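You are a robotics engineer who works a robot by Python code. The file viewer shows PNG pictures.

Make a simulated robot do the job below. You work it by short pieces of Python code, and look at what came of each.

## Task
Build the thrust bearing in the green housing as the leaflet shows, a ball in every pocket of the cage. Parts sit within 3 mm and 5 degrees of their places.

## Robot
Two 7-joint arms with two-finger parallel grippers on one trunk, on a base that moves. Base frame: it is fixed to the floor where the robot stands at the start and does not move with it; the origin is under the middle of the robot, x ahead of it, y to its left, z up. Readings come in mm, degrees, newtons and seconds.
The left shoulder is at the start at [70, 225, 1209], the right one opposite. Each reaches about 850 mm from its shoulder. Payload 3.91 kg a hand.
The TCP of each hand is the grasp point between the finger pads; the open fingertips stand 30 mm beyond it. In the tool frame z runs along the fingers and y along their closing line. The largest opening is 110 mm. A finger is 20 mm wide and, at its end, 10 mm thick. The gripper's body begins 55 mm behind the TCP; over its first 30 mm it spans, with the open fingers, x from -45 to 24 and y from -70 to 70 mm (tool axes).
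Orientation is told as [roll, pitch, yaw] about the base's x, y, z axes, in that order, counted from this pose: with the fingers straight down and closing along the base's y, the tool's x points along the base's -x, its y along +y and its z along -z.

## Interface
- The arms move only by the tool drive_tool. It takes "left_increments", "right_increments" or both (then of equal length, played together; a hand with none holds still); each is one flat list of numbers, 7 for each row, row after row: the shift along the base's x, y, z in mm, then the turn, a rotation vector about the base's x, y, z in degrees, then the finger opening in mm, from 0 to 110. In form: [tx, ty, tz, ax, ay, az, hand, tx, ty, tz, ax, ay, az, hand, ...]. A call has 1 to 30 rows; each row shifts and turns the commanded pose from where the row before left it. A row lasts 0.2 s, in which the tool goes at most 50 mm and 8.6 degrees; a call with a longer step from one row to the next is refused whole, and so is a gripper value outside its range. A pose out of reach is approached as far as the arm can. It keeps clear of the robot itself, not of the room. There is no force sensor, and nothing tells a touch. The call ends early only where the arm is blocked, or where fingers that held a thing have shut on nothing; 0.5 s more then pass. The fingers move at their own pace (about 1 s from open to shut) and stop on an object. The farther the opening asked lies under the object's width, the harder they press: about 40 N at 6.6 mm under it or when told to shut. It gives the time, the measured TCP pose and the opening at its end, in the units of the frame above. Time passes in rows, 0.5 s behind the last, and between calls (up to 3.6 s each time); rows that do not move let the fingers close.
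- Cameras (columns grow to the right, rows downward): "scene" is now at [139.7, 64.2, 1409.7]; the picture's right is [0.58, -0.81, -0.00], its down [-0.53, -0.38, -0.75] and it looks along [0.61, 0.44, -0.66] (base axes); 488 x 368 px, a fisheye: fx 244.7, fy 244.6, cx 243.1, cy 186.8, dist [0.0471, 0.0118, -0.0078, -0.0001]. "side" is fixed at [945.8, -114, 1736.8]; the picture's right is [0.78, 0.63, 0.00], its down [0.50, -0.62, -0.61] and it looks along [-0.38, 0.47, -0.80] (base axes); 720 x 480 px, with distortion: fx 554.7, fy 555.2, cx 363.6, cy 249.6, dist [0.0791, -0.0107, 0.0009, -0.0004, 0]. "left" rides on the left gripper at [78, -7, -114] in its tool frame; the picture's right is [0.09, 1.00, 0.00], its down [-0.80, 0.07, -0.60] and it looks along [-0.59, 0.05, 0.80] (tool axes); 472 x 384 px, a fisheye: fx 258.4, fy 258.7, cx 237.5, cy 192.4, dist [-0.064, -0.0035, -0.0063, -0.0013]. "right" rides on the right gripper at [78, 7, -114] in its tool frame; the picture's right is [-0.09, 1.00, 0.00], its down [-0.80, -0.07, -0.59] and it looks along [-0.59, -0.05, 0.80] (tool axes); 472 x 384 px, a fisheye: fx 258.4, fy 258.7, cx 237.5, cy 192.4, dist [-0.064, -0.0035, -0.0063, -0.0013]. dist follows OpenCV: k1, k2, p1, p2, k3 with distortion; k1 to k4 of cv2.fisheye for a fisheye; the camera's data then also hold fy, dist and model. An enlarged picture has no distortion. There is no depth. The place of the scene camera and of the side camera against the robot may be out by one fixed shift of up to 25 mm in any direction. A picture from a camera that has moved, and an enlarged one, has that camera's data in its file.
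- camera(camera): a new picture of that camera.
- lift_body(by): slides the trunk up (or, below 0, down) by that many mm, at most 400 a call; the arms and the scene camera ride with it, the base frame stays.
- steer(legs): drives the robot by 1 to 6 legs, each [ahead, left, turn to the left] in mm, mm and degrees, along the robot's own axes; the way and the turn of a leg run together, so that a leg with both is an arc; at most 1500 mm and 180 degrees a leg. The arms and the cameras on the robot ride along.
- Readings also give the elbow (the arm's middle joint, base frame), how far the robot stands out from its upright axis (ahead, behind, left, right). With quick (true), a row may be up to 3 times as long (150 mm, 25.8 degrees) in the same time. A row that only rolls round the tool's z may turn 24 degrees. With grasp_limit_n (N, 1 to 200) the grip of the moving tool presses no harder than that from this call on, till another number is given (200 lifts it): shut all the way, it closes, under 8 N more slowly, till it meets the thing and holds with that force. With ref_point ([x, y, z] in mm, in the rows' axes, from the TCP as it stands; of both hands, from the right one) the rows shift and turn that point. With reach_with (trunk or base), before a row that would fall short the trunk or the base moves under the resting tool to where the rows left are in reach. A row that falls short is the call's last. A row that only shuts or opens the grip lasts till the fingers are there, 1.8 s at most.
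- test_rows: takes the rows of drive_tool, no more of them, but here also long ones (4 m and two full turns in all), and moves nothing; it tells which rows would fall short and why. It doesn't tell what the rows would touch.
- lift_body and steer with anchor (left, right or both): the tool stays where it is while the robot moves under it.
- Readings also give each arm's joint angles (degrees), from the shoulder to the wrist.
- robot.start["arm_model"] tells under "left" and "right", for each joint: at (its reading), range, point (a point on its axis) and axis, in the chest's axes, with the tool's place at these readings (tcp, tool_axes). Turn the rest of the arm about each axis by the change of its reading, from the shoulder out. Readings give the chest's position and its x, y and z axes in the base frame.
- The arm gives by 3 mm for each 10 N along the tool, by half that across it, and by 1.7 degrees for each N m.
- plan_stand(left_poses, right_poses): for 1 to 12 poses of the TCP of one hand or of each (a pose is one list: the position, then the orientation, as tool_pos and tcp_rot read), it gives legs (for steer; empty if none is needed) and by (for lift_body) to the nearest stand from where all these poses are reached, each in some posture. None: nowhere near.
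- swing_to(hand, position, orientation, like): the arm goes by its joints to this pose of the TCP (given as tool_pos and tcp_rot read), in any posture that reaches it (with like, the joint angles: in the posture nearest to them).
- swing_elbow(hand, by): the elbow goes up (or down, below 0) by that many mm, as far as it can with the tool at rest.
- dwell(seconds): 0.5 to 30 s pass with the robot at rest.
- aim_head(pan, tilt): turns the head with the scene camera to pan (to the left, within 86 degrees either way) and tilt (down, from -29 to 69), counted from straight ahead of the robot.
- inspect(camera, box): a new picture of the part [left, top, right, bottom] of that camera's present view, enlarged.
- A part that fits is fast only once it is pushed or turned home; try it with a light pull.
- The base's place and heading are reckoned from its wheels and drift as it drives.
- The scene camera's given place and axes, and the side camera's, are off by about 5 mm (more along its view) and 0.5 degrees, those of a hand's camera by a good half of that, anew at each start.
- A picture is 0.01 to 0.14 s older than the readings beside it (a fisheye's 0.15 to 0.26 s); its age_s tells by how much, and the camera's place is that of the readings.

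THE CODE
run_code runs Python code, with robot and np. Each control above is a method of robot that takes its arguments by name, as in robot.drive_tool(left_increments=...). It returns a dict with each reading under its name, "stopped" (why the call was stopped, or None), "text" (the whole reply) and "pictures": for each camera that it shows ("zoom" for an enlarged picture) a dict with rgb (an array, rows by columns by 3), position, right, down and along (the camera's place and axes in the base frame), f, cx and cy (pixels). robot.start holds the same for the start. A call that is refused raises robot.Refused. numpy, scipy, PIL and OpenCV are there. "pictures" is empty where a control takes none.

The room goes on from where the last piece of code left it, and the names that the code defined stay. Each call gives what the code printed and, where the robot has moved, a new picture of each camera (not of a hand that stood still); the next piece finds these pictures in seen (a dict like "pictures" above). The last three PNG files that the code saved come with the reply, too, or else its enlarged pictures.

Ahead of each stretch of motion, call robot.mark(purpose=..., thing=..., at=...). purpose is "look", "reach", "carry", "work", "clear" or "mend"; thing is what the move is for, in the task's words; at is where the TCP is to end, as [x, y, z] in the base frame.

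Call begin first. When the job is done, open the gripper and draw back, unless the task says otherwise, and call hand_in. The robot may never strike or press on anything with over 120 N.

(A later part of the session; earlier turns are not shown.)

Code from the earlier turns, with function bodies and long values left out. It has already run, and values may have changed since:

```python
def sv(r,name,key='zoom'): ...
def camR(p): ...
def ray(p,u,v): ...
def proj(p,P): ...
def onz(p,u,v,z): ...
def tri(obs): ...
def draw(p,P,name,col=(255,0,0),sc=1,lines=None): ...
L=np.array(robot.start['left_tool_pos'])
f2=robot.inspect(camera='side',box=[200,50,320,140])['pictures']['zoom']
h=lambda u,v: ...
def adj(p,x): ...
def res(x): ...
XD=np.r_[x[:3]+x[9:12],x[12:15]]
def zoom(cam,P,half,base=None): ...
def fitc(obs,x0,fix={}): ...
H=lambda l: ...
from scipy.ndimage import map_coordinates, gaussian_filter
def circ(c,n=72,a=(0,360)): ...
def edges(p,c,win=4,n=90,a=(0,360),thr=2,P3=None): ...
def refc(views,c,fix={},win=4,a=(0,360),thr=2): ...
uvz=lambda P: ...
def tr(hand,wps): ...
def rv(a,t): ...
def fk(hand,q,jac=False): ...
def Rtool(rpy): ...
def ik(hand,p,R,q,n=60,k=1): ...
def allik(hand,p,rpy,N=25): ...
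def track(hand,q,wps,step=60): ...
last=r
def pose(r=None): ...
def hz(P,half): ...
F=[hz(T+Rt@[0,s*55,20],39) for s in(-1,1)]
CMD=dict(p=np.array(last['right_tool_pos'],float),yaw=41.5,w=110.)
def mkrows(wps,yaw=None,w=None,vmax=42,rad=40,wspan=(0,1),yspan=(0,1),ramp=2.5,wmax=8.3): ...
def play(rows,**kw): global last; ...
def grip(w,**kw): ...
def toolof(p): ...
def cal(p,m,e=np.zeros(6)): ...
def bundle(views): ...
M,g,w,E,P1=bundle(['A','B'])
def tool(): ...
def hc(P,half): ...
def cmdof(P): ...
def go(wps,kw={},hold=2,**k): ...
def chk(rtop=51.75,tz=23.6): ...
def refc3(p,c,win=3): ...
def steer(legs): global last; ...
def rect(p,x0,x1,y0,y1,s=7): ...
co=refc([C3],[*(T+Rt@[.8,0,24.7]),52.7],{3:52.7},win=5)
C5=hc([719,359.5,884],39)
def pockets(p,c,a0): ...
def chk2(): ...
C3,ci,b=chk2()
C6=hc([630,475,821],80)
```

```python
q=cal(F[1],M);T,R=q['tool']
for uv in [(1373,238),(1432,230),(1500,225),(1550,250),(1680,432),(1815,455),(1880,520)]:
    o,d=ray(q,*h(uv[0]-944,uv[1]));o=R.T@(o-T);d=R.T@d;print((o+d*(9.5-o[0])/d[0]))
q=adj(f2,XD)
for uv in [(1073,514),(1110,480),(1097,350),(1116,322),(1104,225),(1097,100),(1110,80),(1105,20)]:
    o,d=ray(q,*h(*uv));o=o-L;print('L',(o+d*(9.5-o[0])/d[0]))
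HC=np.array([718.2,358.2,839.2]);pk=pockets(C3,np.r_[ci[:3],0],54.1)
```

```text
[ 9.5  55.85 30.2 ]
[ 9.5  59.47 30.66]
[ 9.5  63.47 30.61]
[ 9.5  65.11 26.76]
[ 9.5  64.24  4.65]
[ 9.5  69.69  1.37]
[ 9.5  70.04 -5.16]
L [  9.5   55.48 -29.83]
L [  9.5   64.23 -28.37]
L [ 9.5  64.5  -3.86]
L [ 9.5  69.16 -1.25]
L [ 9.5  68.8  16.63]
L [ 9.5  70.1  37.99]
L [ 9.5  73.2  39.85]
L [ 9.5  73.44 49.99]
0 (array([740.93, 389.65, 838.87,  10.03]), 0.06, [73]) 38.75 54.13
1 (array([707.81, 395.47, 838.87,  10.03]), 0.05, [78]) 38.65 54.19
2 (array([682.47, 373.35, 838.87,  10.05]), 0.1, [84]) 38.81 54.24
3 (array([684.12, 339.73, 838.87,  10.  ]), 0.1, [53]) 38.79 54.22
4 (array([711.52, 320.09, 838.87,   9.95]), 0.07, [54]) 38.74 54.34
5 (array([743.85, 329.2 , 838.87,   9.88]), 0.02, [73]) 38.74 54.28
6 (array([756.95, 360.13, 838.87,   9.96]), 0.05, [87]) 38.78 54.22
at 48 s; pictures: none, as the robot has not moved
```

```python
BL={k:P1[k]+[4,-5.5,0] for k in P1 if k[0]=='b'}
for k in BL: BL[k][2]=810.8 if '_t' in k else 821.3
OFF=np.array([-0.6,0.2,0.4]); RB_=9.3
def fitball(p,P,zfix=None,win=14):
    im=gaussian_filter(p['rgb'].astype(float),(1,1,0)); o=np.array(p['position']); d=np.array(P)-o; al=np.arcsin(RB_/np.linalg.norm(d)); d/=np.linalg.norm(d)
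    G=np.sqrt(sum((np.gradient(im,axis=a)**2).sum(2) for a in(0,1))); 
    gy,gx=np.gradient(im,axis=0),np.gradient(im,axis=1); t=np.linspace(0,2*np.pi,90,endpoint=False)
    def outline(d,al):
        e1=np.cross(d,[0,0,1.]);e1/=np.linalg.norm(e1);e2=np.cross(d,e1)
        return o+100*(np.cos(al)*d+np.sin(al)*(np.outer(np.cos(t),e1)+np.outer(np.sin(t),e2)))
    uv=proj(p,outline(d,al));c=uv.mean(0);n=uv-c;n/=np.linalg.norm(n,axis=1)[:,None]
    def score(du,dv,s):
        X=c[0]+du[:,None]+s[:,None]*(uv[:,0]-c[0]);Y=c[1]+dv[:,None]+s[:,None]*(uv[:,1]-c[1])
        g=np.sqrt(sum((map_coordinates(gx[...,k],[Y,X],order=1)*n[:,0]+map_coordinates(gy[...,k],[Y,X],order=1)*n[:,1])**2 for k in range(3)))
        return np.log1p(g/3).mean(1)
    b=np.array([0,0,1.])
    for R_,st,sr in ((win*3,2,.04),(3,.3,.02)):
        A,B,S=[a.ravel() for a in np.meshgrid(b[0]+np.arange(-R_,R_+.01,st),b[1]+np.arange(-R_,R_+.01,st),b[2]+np.linspace(-sr,sr,9))]
        i=score(A,B,S).argmax();b=np.array([A[i],B[i],S[i]])
    uv=c+b[:2]+b[2]*(uv-c);D=np.array([ray(p,*q)[1] for q in uv]);m=np.linalg.lstsq(D,np.ones(len(D)),rcond=None)[0];ca=1/np.linalg.norm(m);d=m*ca;al=np.arccos(ca)
    Pr=o+d*RB_/np.sin(al);Pz=o+d*((zfix or P[2])-o[2])/d[2]
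    return Pz,Pr,outline(d,al)
def lookball(k):
    T,Rt=tool();p=hc(BL[k],50);Pz,Pr,ol=fitball(p,BL[k]);draw(p,ol,'a.png',sc=2);print('T',T,'ball',Pz,'by size',Pr,'in tool',Rt.T@(Pz-T),Rt.T@(Pr-T));return T,Pz,Pr
def toball(k,yaw,zup,w=36):
    robot.mark(purpose='reach',thing='ball',at=[float(a) for a in BL[k]+[0,0,26]])
    p0=CMD['p'].copy();B=cmdof(BL[k]+[0,0,50])
    go([[p0[0],p0[1],zup],[B[0],B[1],max(B[2]+25,zup-15)],B],yaw=yaw,yspan=(.25,.9),w=w,wspan=(.45,1),vmax=34,rad=20,ramp=2.5,hold=3)
toball('b1',-113,942)
T,Pz,Pr=lookball('b1')
```

```text
13 rows t 50.5 stopped None pos [617.3, 441.4, 871.6] cmd [617.86 440.68 871.7 ] rot [0.0, -0.2, -113.0] -113.0 w 35.8 q [100.8, 27.0, -116.8, 117.8, -66.3, -1.3, -27.3] chest [287.6, 265.3, 1209.2]
T [617.63 443.34 869.92] ball [618.97 442.77 821.3 ] by size [618.3  441.45 818.27] in tool [ 0.26  1.49 48.62] [-1.2   1.39 51.66]
at 51 s; pictures: scene, right, side, a.png
```

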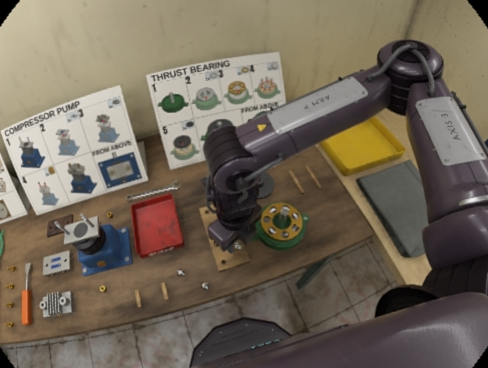

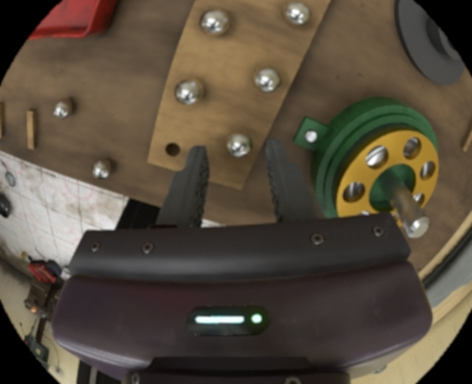

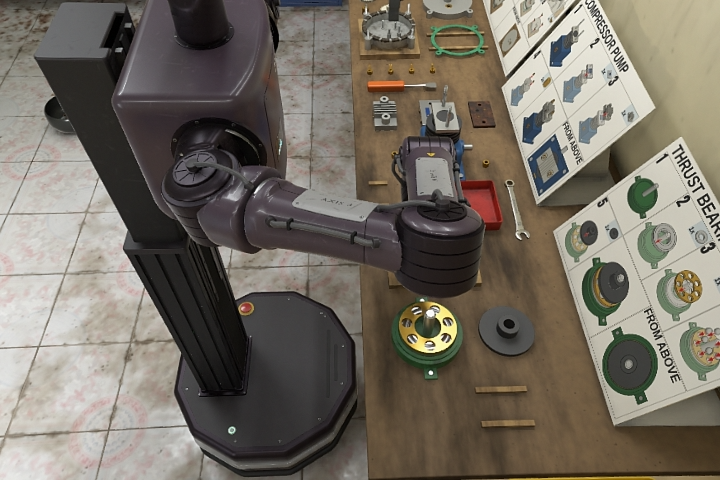

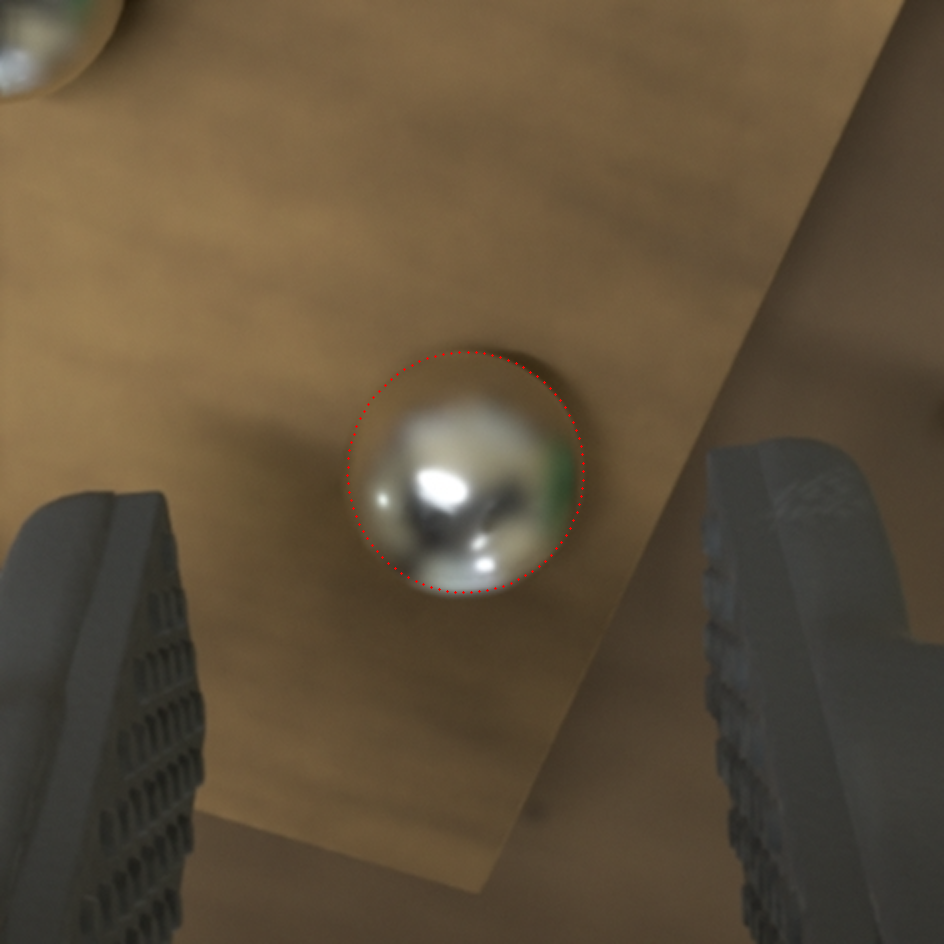

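```python
def cageref(half=75,name='b.png',win=12):
    p=hc(HC,half); c=refc([p],[*HC,52.7],{3:52.7},win=win); c=refc([p],c[0],{3:52.7},win=3); draw(p,circ(c[0]),name,sc=2); print('cage',c,c[0][:3]-HC); return p,c[0]
p,c=cageref(70)
p=hc([572,459,813],39);print('hole',refc([p],[*onz(cal(seen['right'],M),172,150,813),6],{2:813},win=6))
```

```text
cage (array([717.23, 360.88, 839.13,  52.7 ]), 0.06, [57]) [-0.97  2.68 -0.07]
hole (array([570.82, 458.42, 813.  ,   5.97]), 0.04, [84])
at 51 s; pictures: b.png
```

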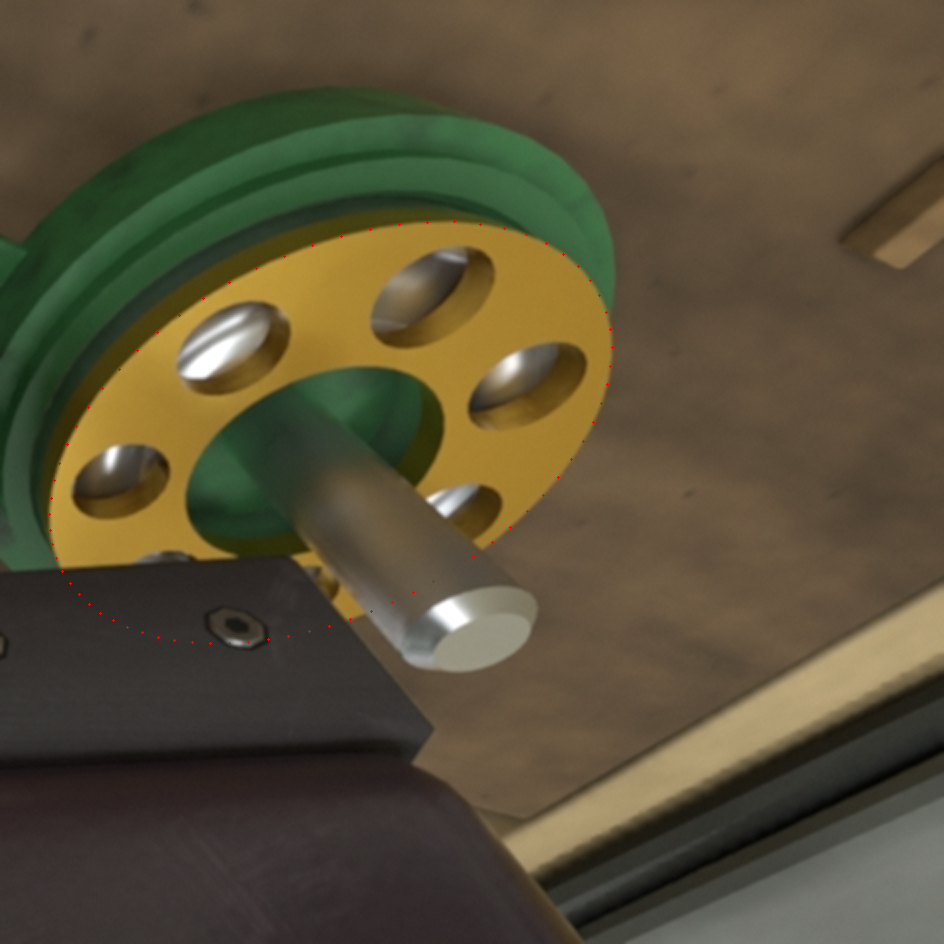

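```python
for k in BL: BL[k][2]=810.7 if '_t' in k else 820.6
def down(d,hold=1):
    go([CMD['p']+[d[0],d[1],d[2]*.45],CMD['p']+d],vmax=9,rad=4,ramp=2,hold=hold)
def held(name='a.png'):
    T,Rt=tool();P=T+Rt@[0,0,26];p=hc(P,50);Pz,Pr,ol=fitball(p,P);draw(p,ol,name,sc=2);print('held',Rt.T@(Pz-T),Rt.T@(Pr-T));return Pz,Pr
down(np.array([1.1,-1.1,-23.4]))
play([[0,0,0,0,0,0,0]],grasp_limit_n=18)
held();
draw(zoom('scene',BL['b1'],25),None,'b.png',sc=2)
```

```text
5 rows t 51.6 stopped None pos [619.1, 439.8, 846.9] cmd [618.96 439.58 848.3 ] rot [0.0, -0.4, -113.0] -113.0 w 35.8 q [98.0, 26.4, -118.6, 115.9, -64.4, -4.0, -28.8] chest [287.6, 265.4, 1209.3]
1 rows t 53.9 stopped None pos [619.1, 439.4, 846.6] cmd [618.96 439.58 848.3 ] rot [0.3, -0.2, -113.0] -113.0 w 17.8 q [97.9, 26.3, -118.6, 116.0, -64.5, -4.4, -28.6] chest [287.7, 265.3, 1209.3]
held [ 0.54  0.   26.  ] [ 1.51  0.09 24.26]
at 54 s; pictures: scene, right, side, a.png, b.png
```

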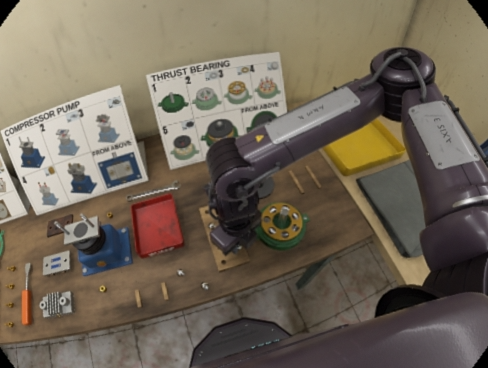

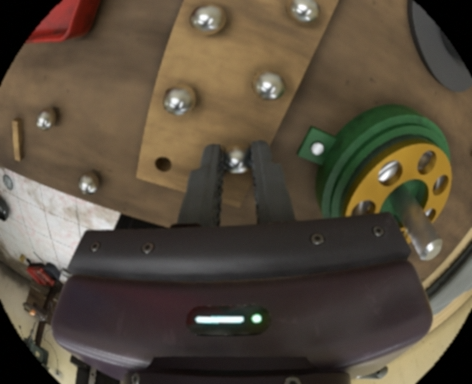

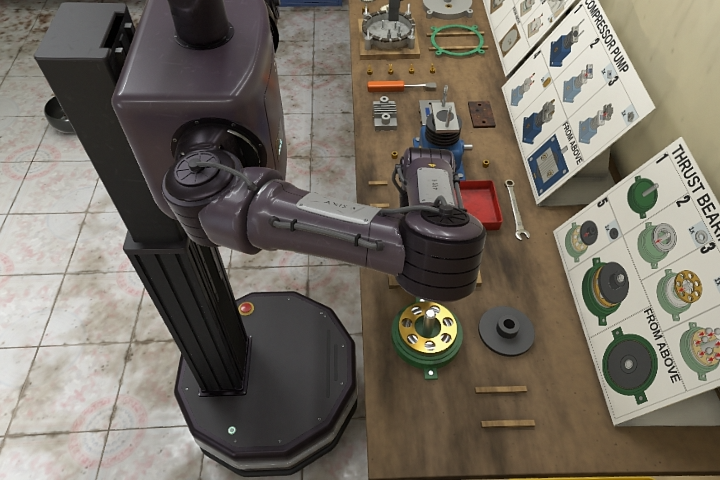

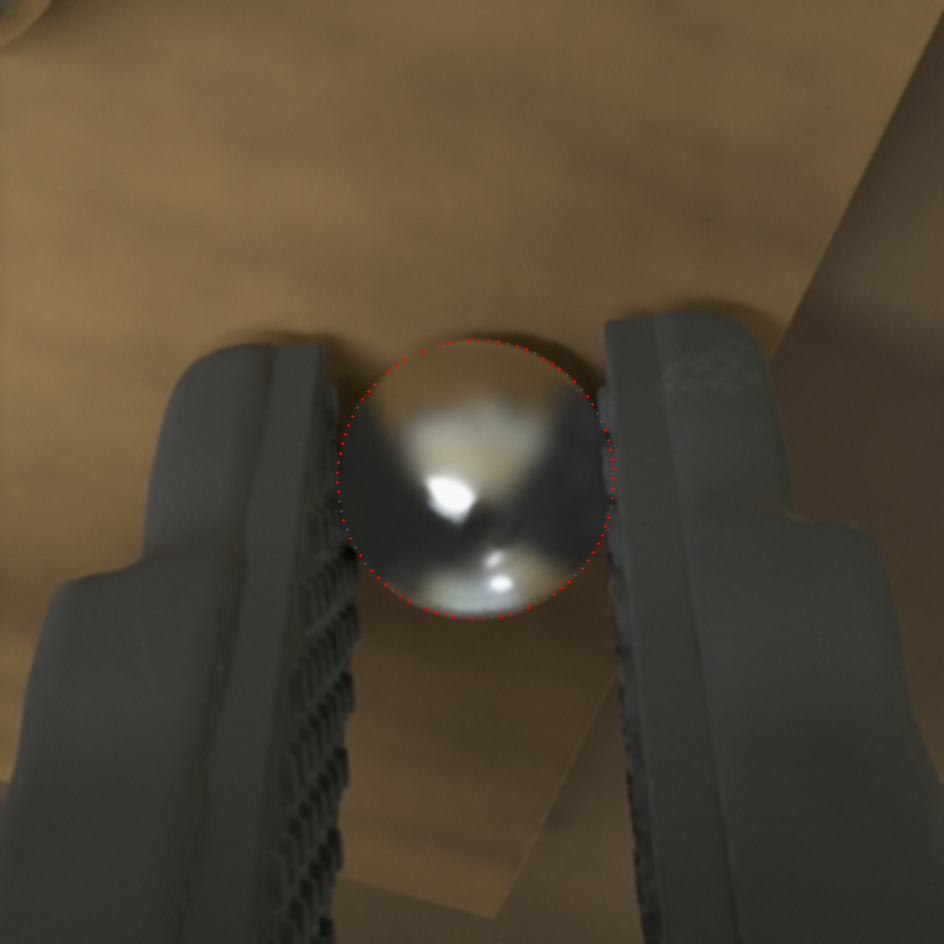

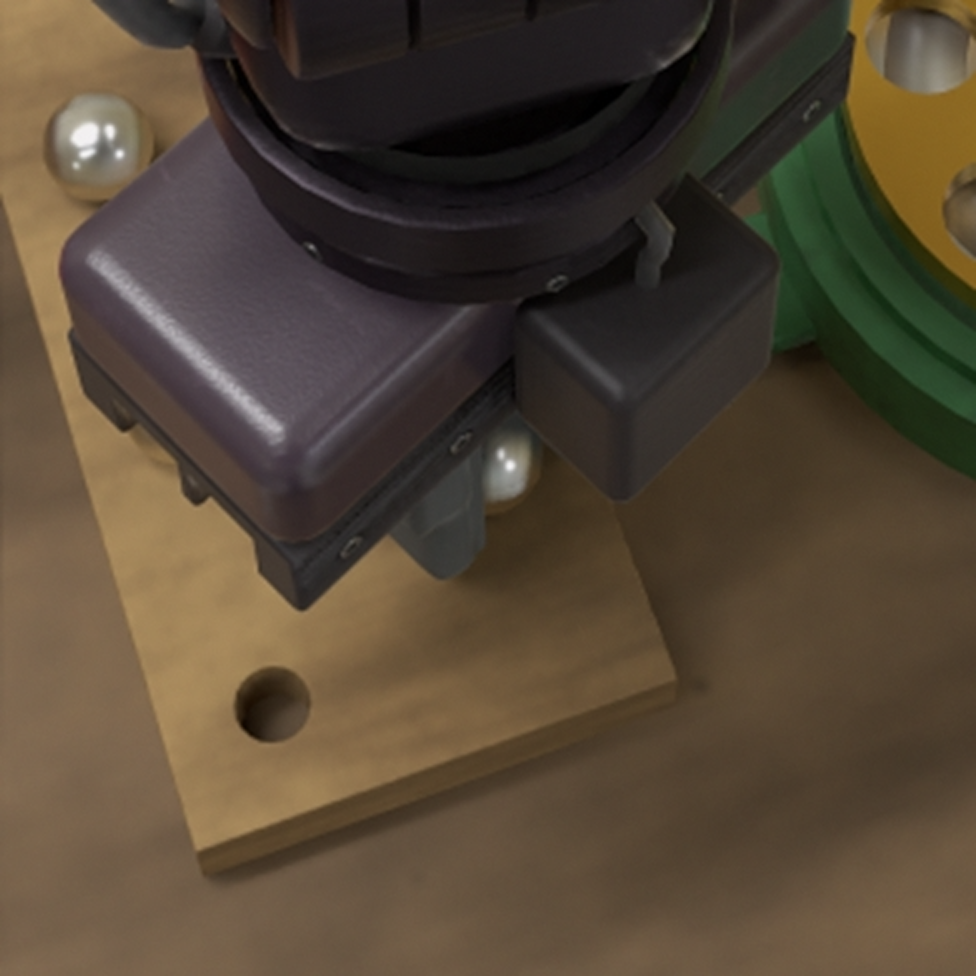

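```python
A0=54.22
def pkt(k,c=None,r=38.75):
    a=np.radians(A0+k*360/7);return (HC if c is None else np.array(c[:3]))+r*np.array([np.cos(a),np.sin(a),0])
def topocket(k,zup,yaw=None,via=[]):
    robot.mark(purpose='carry',thing='ball',at=[float(a) for a in pkt(k)+[0,0,31]])
    p0=CMD['p'].copy();B=cmdof(pkt(k,r=40.5)+[0,0,44])
    go([[p0[0],p0[1],max(zup-25,892)]]+via+[[B[0],B[1],zup],B],yaw=yaw,yspan=(.15,.7),vmax=30,rad=18,ramp=2.5,hold=3)
    assert last['right_width']>15
def lookpocket(k):
    Pz,Pr=held();p,c=cageref(105,win=9);T,Rt=tool();pk=pockets(p,c,A0)
    d=pkt(k,c)-(Pz*.7+Pr*.3);d[2]=c[2]+31.2-T[2];print('move',d);return d
topocket(2,897)
d=lookpocket(2)
```

```text
10 rows t 55.9 stopped None pos [680.6, 374.6, 883.5] cmd [680.3  374.17 883.6 ] rot [0.2, -0.1, -113.0] -113.0 w 17.8 q [106.8, 45.3, -122.1, 124.4, -67.2, -1.4, -40.1] chest [288.5, 263.8, 1208.0]
held [ 0.47  0.01 26.  ] [ 1.08  0.06 24.91]
cage (array([718.14, 359.07, 840.14,  52.7 ]), 0.04, [64]) [-0.06  0.87  0.94]
0 (array([740.8 , 390.56, 840.14,   9.96]), 0.05, [78]) 38.8 54.26
1 (array([707.76, 396.37, 840.14,  10.01]), 0.06, [83]) 38.72 54.12
2 (array([682.62, 374.65, 840.14,   9.74]), 0.21, [63]) 38.79 53.46
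3 (array([686.17, 340.12, 840.14,  11.77]), 0.15, [23]) 37.17 56.38
4 (array([711.43, 321.09, 840.14,   9.84]), 0.08, [43]) 38.57 54.26
5 (array([743.73, 330.12, 840.14,   9.87]), 0.02, [77]) 38.64 54.32
6 (array([756.77, 361.05, 840.14,   9.94]), 0.09, [85]) 38.67 54.37
move [  0.62  -1.02 -11.55]
at 56 s; pictures: scene, right, side, a.png, b.png
```

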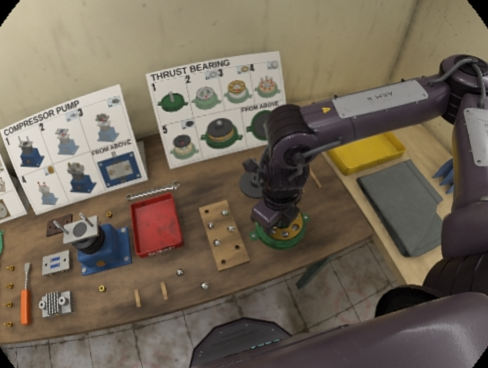

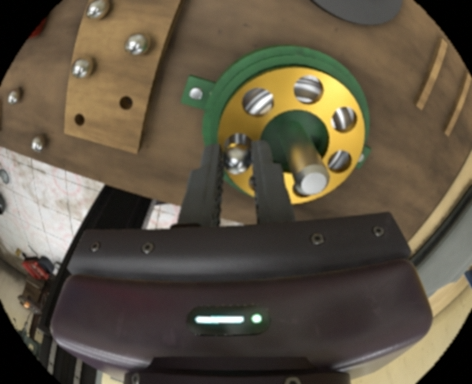

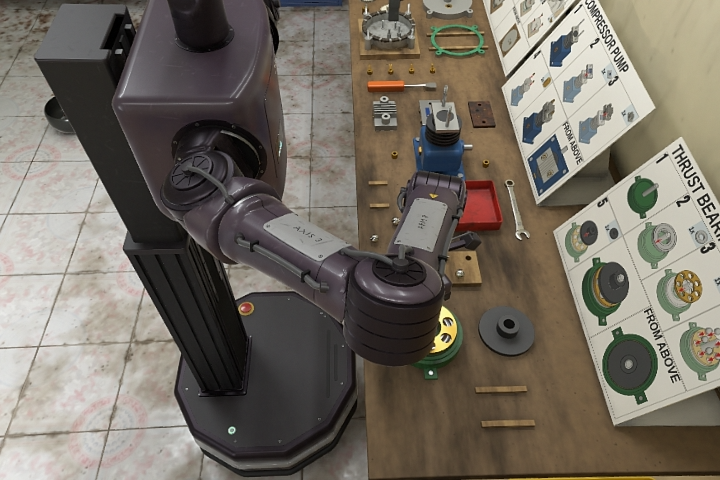

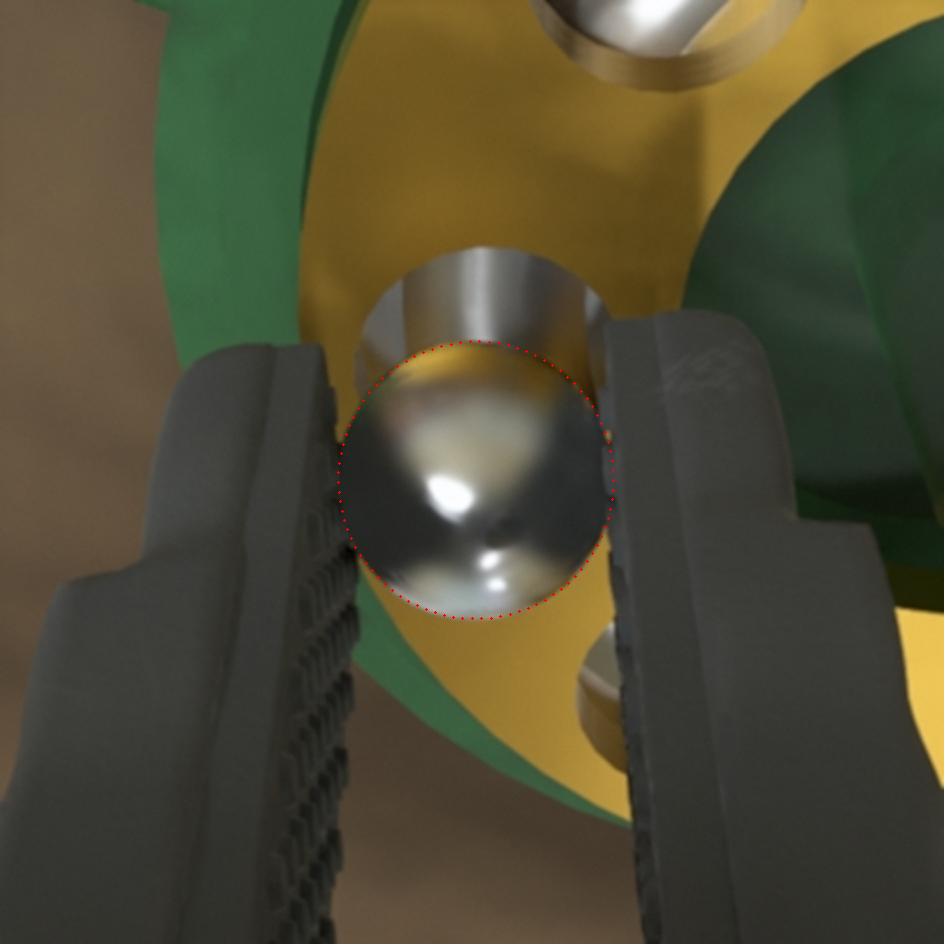

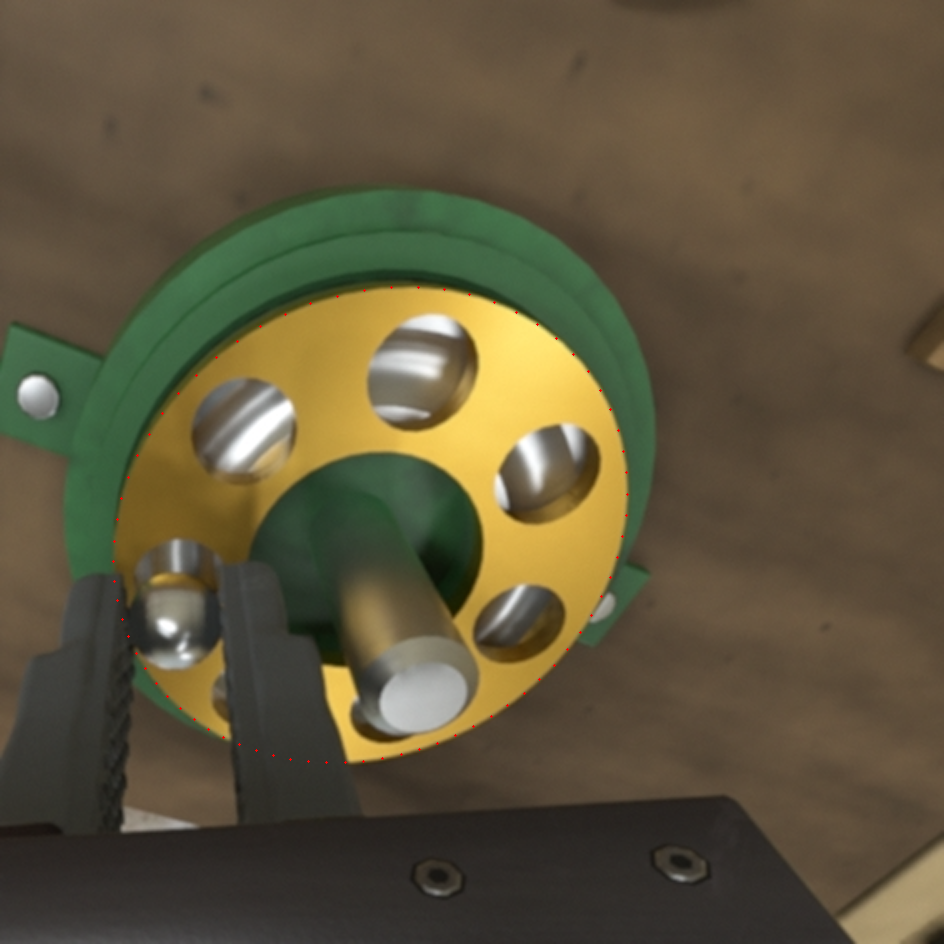

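```python
down(d,hold=2)
def final(k):
    Pz,Pr=held();p,c=cageref(105,win=9);T,Rt=tool()
    d=pkt(k,c)-(Pz*.7+Pr*.3);d[2]=T[2]-30-c[2];print('left xy, tip gap',d);return d
d=final(2)
```

```text
4 rows t 57.1 stopped None pos [680.8, 373.2, 872.4] cmd [680.91 373.16 872.05] rot [0.2, -0.1, -113.0] -113.0 w 17.8 q [105.1, 45.0, -122.8, 123.4, -66.0, -3.0, -40.8] chest [288.6, 263.9, 1208.0]
held [ 0.44 -0.12 26.  ] [ 0.67 -0.1  25.58]
cage (array([718.24, 358.68, 838.64,  52.7 ]), 0.05, [61]) [ 0.04  0.48 -0.56]
left xy, tip gap [ 1.45 -0.19  1.49]
at 57 s; pictures: scene, right, side, a.png, b.png
```

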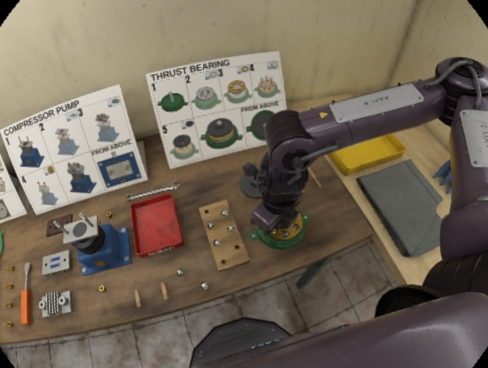

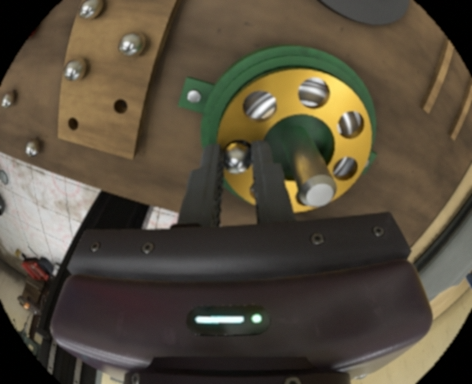

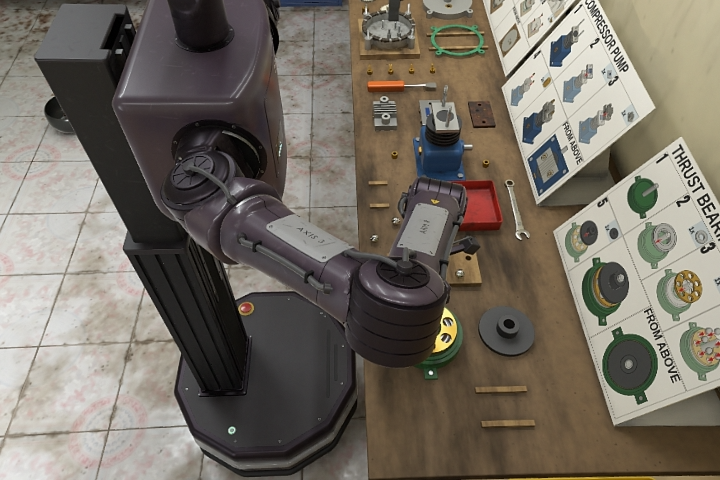

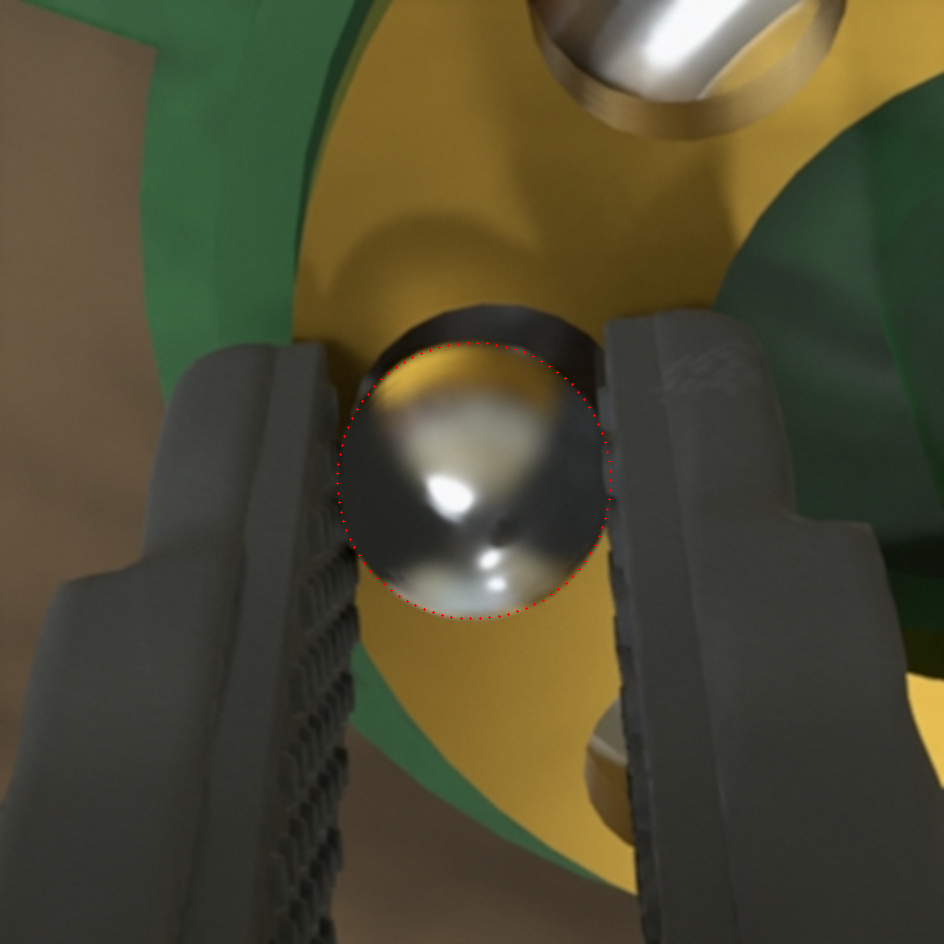

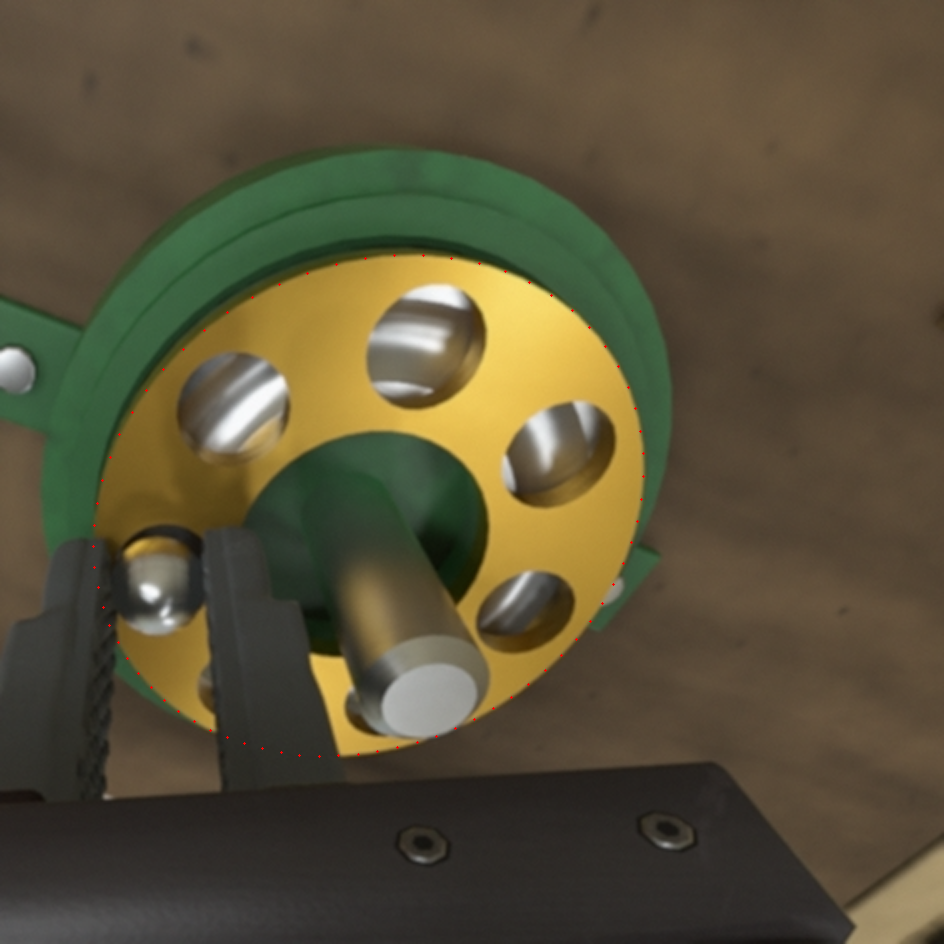

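```python
def release(d):
    dz=min(0,0.9-d[2])
    if np.linalg.norm(d[:2])>.8 or dz<-.9: play([[d[0]*.8,d[1]*.8,dz,0,0,0,0]])
    robot.mark(purpose='clear',thing='ball',at=[float(a) for a in CMD['p']+[0,0,30]])
    play([[0,0,0,0,0,0,22.5]]*2)
    p,c=cageref(105,win=9)
release(d)
```

```text
1 rows t 57.6 stopped None pos [681.8, 372.5, 871.3] cmd [682.08 373.01 871.46] rot [0.2, -0.2, -113.0] -113.0 w 17.8 q [105.2, 45.3, -122.8, 123.4, -66.1, -3.0, -41.0] chest [288.6, 263.9, 1208.0]
2 rows t 58.6 stopped None pos [682.9, 373.1, 871.3] cmd [682.08 373.01 871.46] rot [0.2, -0.2, -113.0] -113.0 w 22.5 q [105.1, 45.1, -122.8, 123.3, -66.1, -2.9, -40.9] chest [288.6, 263.9, 1208.0]
cage (array([717.71, 359.11, 839.8 ,  52.7 ]), 0.04, [59]) [-0.49  0.91  0.6 ]
at 59 s; pictures: scene, right, side, b.png
```

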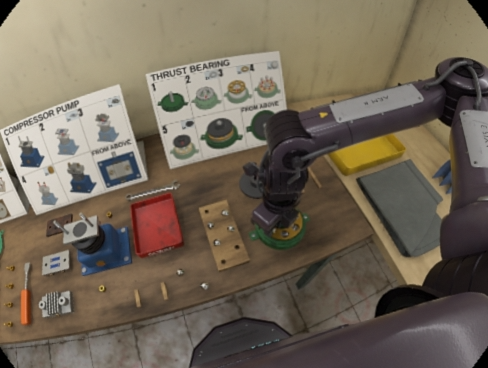

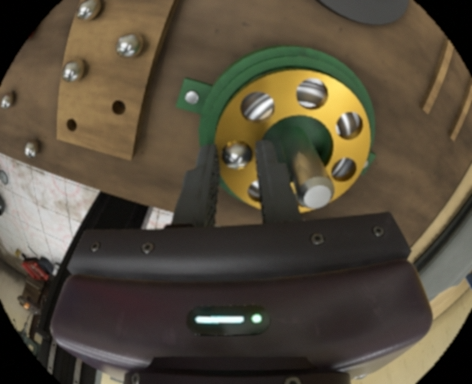

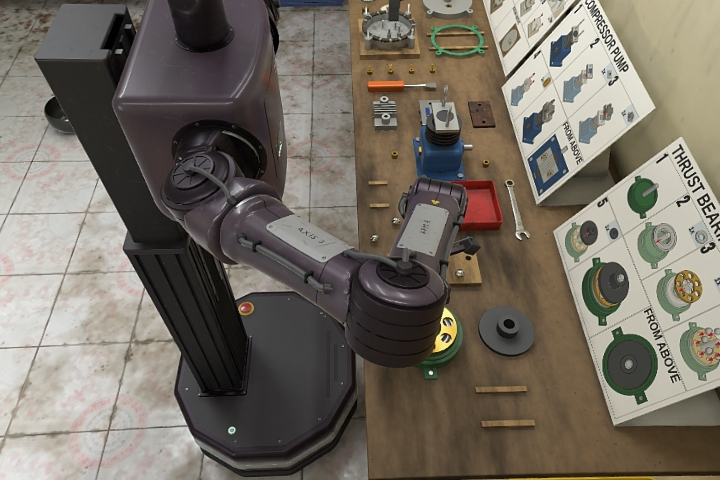

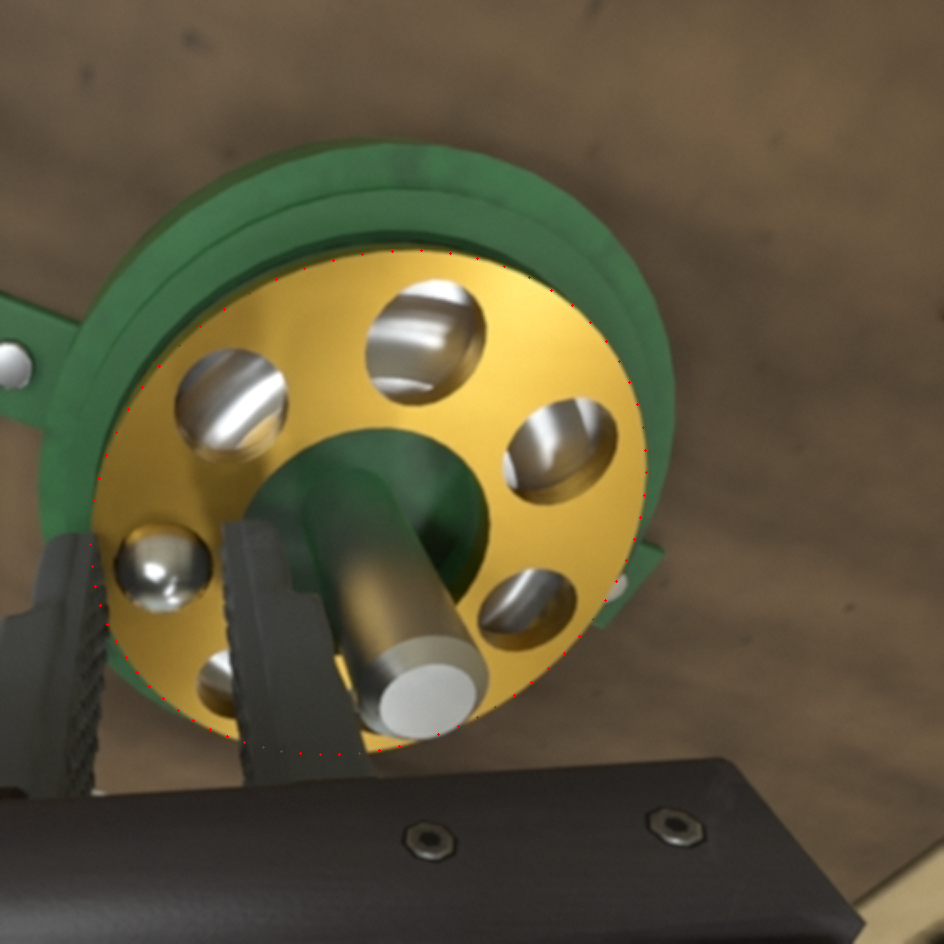

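```python
HC=np.array([718.1,358.7,839.4]);OFF=np.array([-0.3,-0.3,0.8])
def toball(k,yaw,zup,w=34,via=[]):
    robot.mark(purpose='reach',thing='ball',at=[float(a) for a in BL[k]+[0,0,26]])
    p0=CMD['p'].copy();B=cmdof(BL[k]+[0,0,50]);o=p0[:2]-HC[:2];o=o/np.linalg.norm(o)*2
    go([[p0[0]+o[0],p0[1]+o[1],zup]]+via+[[B[0],B[1],895],B],yaw=yaw,yspan=(.3,.9),w=w,wspan=(.55,1),vmax=32,rad=18,ramp=2.5,hold=3)
def pickd(k):
    T,Pz,Pr=lookball(k)
    zt=(T[2]+last['right_tool_pos'][2]+CMD['p'][2]-OFF[2])/3; o=hc(BL[k],50)['position']; dd=(Pz-o)/(Pz-o)[2]
    z=.75*(BL[k][2]+T[2]-zt)+.25*Pr[2]; P=Pz+dd*(z-Pz[2]); d=P+[0,0,26]-T; print('move',d); return d
toball('b2',-138.6,897); d=pickd('b2')
```

```text
11 rows t 61.2 stopped None pos [656.5, 472.5, 872.0] cmd [655.93 473.27 871.4 ] rot [-0.2, -0.2, -138.6] -138.6 w 33.4 q [99.3, 26.8, -114.9, 108.1, -67.7, 1.8, -10.2] chest [287.8, 264.2, 1208.4]
T [656.02 472.98 870.17] ball [655.5  473.96 820.6 ] by size [653.96 472.86 816.71] in tool [ 0.55 -0.96 49.57] [-1.32 -1.15 53.48]
move [ -1.13   0.54 -25.11]
at 61 s; pictures: scene, right, side, a.png
```

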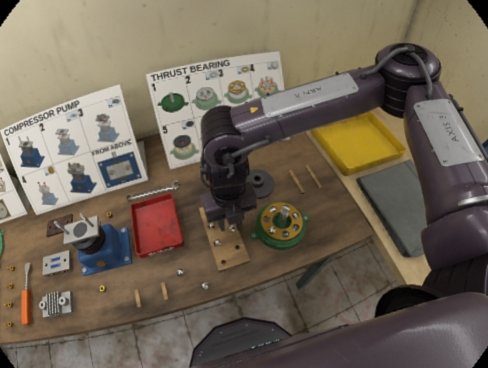

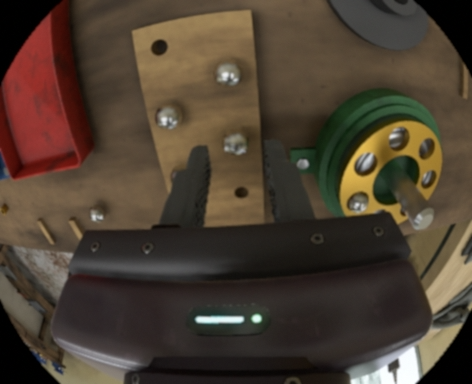

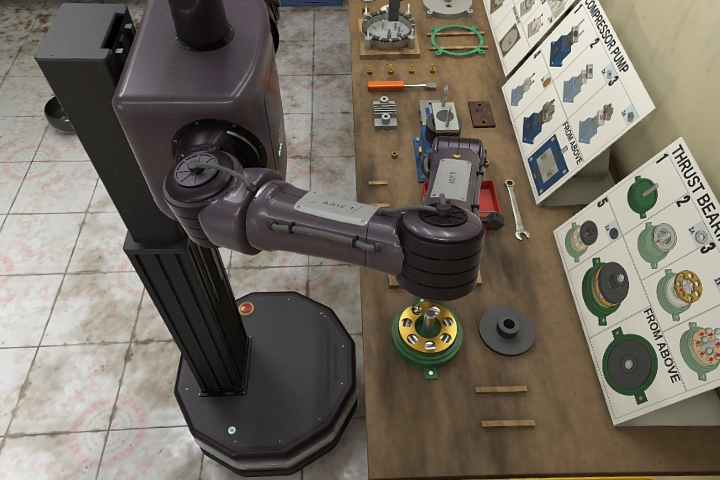

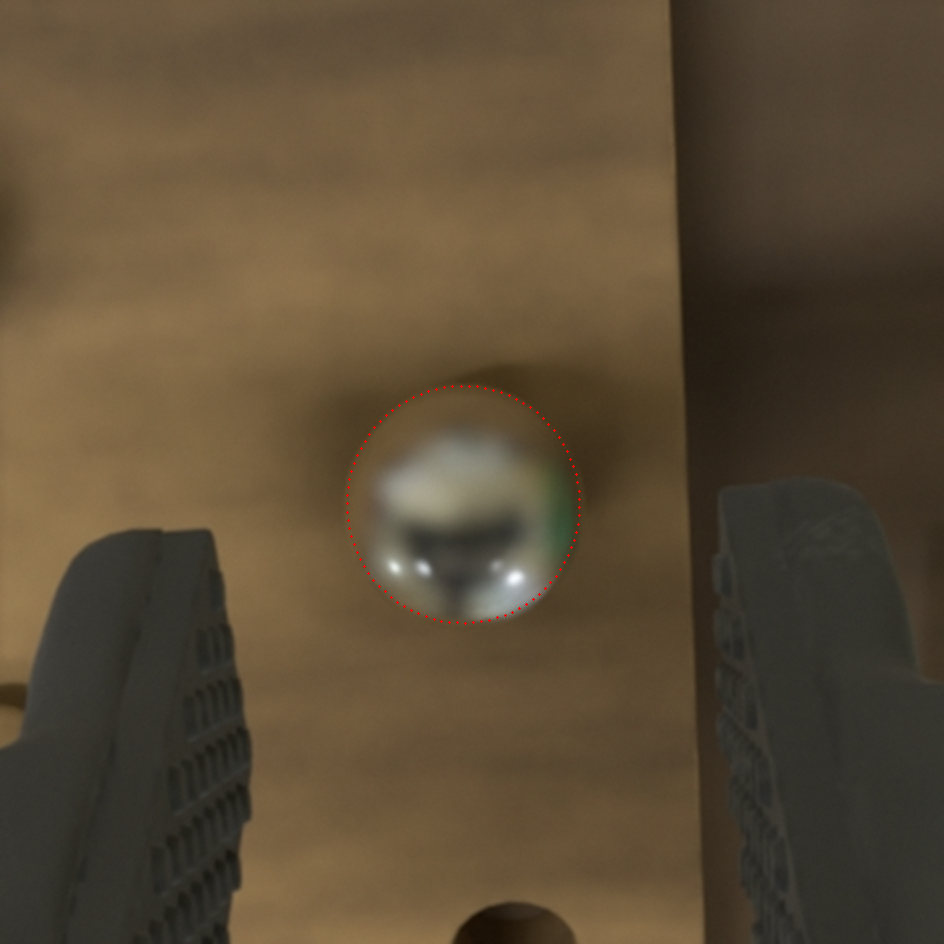

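```python
def pickd(k):
    T,Pz,Pr=lookball(k)
    zt=(T[2]+last['right_tool_pos'][2]+CMD['p'][2]-OFF[2])/3; dd=(Pz-Pr)/(Pz-Pr)[2]
    P=Pz+dd*(T[2]-zt); d=P+[0,0,26]-T; print('move',d); return d
def pick(d):
    down(d); play([[0,0,0,0,0,0,0]],grasp_limit_n=18); assert 16<last['right_width']<20
pick(np.array([-.8,.8,-24.1]))
topocket(5,936,via=[[695,395,936]])
d=lookpocket(5)
```

```text
6 rows t 62.5 stopped None pos [654.7, 473.9, 847.7] cmd [655.13 474.07 847.3 ] rot [-0.1, -0.4, -138.5] -138.6 w 33.4 q [96.5, 25.6, -116.3, 105.9, -65.7, -0.4, -11.2] chest [287.8, 264.4, 1208.4]
1 rows t 64.1 stopped None pos [654.9, 474.2, 847.8] cmd [655.13 474.07 847.3 ] rot [0.4, -0.2, -138.6] -138.6 w 17.5 q [96.5, 25.1, -116.2, 105.6, -66.2, -0.5, -10.9] chest [287.7, 264.2, 1208.4]
15 rows t 67.3 stopped None pos [745.9, 326.3, 882.6] cmd [744.56 328.   884.2 ] rot [0.0, -0.2, -138.5] -138.6 w 17.5 q [109.8, 58.5, -126.5, 120.8, -68.3, -0.9, -31.1] chest [288.4, 263.9, 1209.6]
held [-0.37  0.05 26.  ] [ 0.14  0.1  25.11]
cage (array([718.43, 360.07, 840.36,  52.7 ]), 0.06, [62]) [0.33 1.37 0.96]
0 (array([741.16, 391.41, 840.36,   9.97]), 0.05, [71]) 38.71 54.05
1 (array([707.97, 397.36, 840.36,   9.9 ]), 0.03, [75]) 38.73 54.24
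2 (array([682.72, 375.44, 840.36,   9.93]), 0.12, [52]) 38.88 53.85
3 (array([684.29, 341.61, 840.36,  10.05]), 0.21, [16]) 38.8 54.11
4 (array([711.97, 321.38, 840.36,   9.61]), 0.14, [41]) 39.22 54.81
5 (array([743.67, 330.69, 840.36,  10.39]), 0.12, [51]) 38.73 53.53
6 (array([757.1 , 361.84, 840.36,   9.94]), 0.04, [68]) 38.72 54.05
move [ -1.72   2.53 -12.07]
at 67 s; pictures: scene, right, side, a.png, b.png
```

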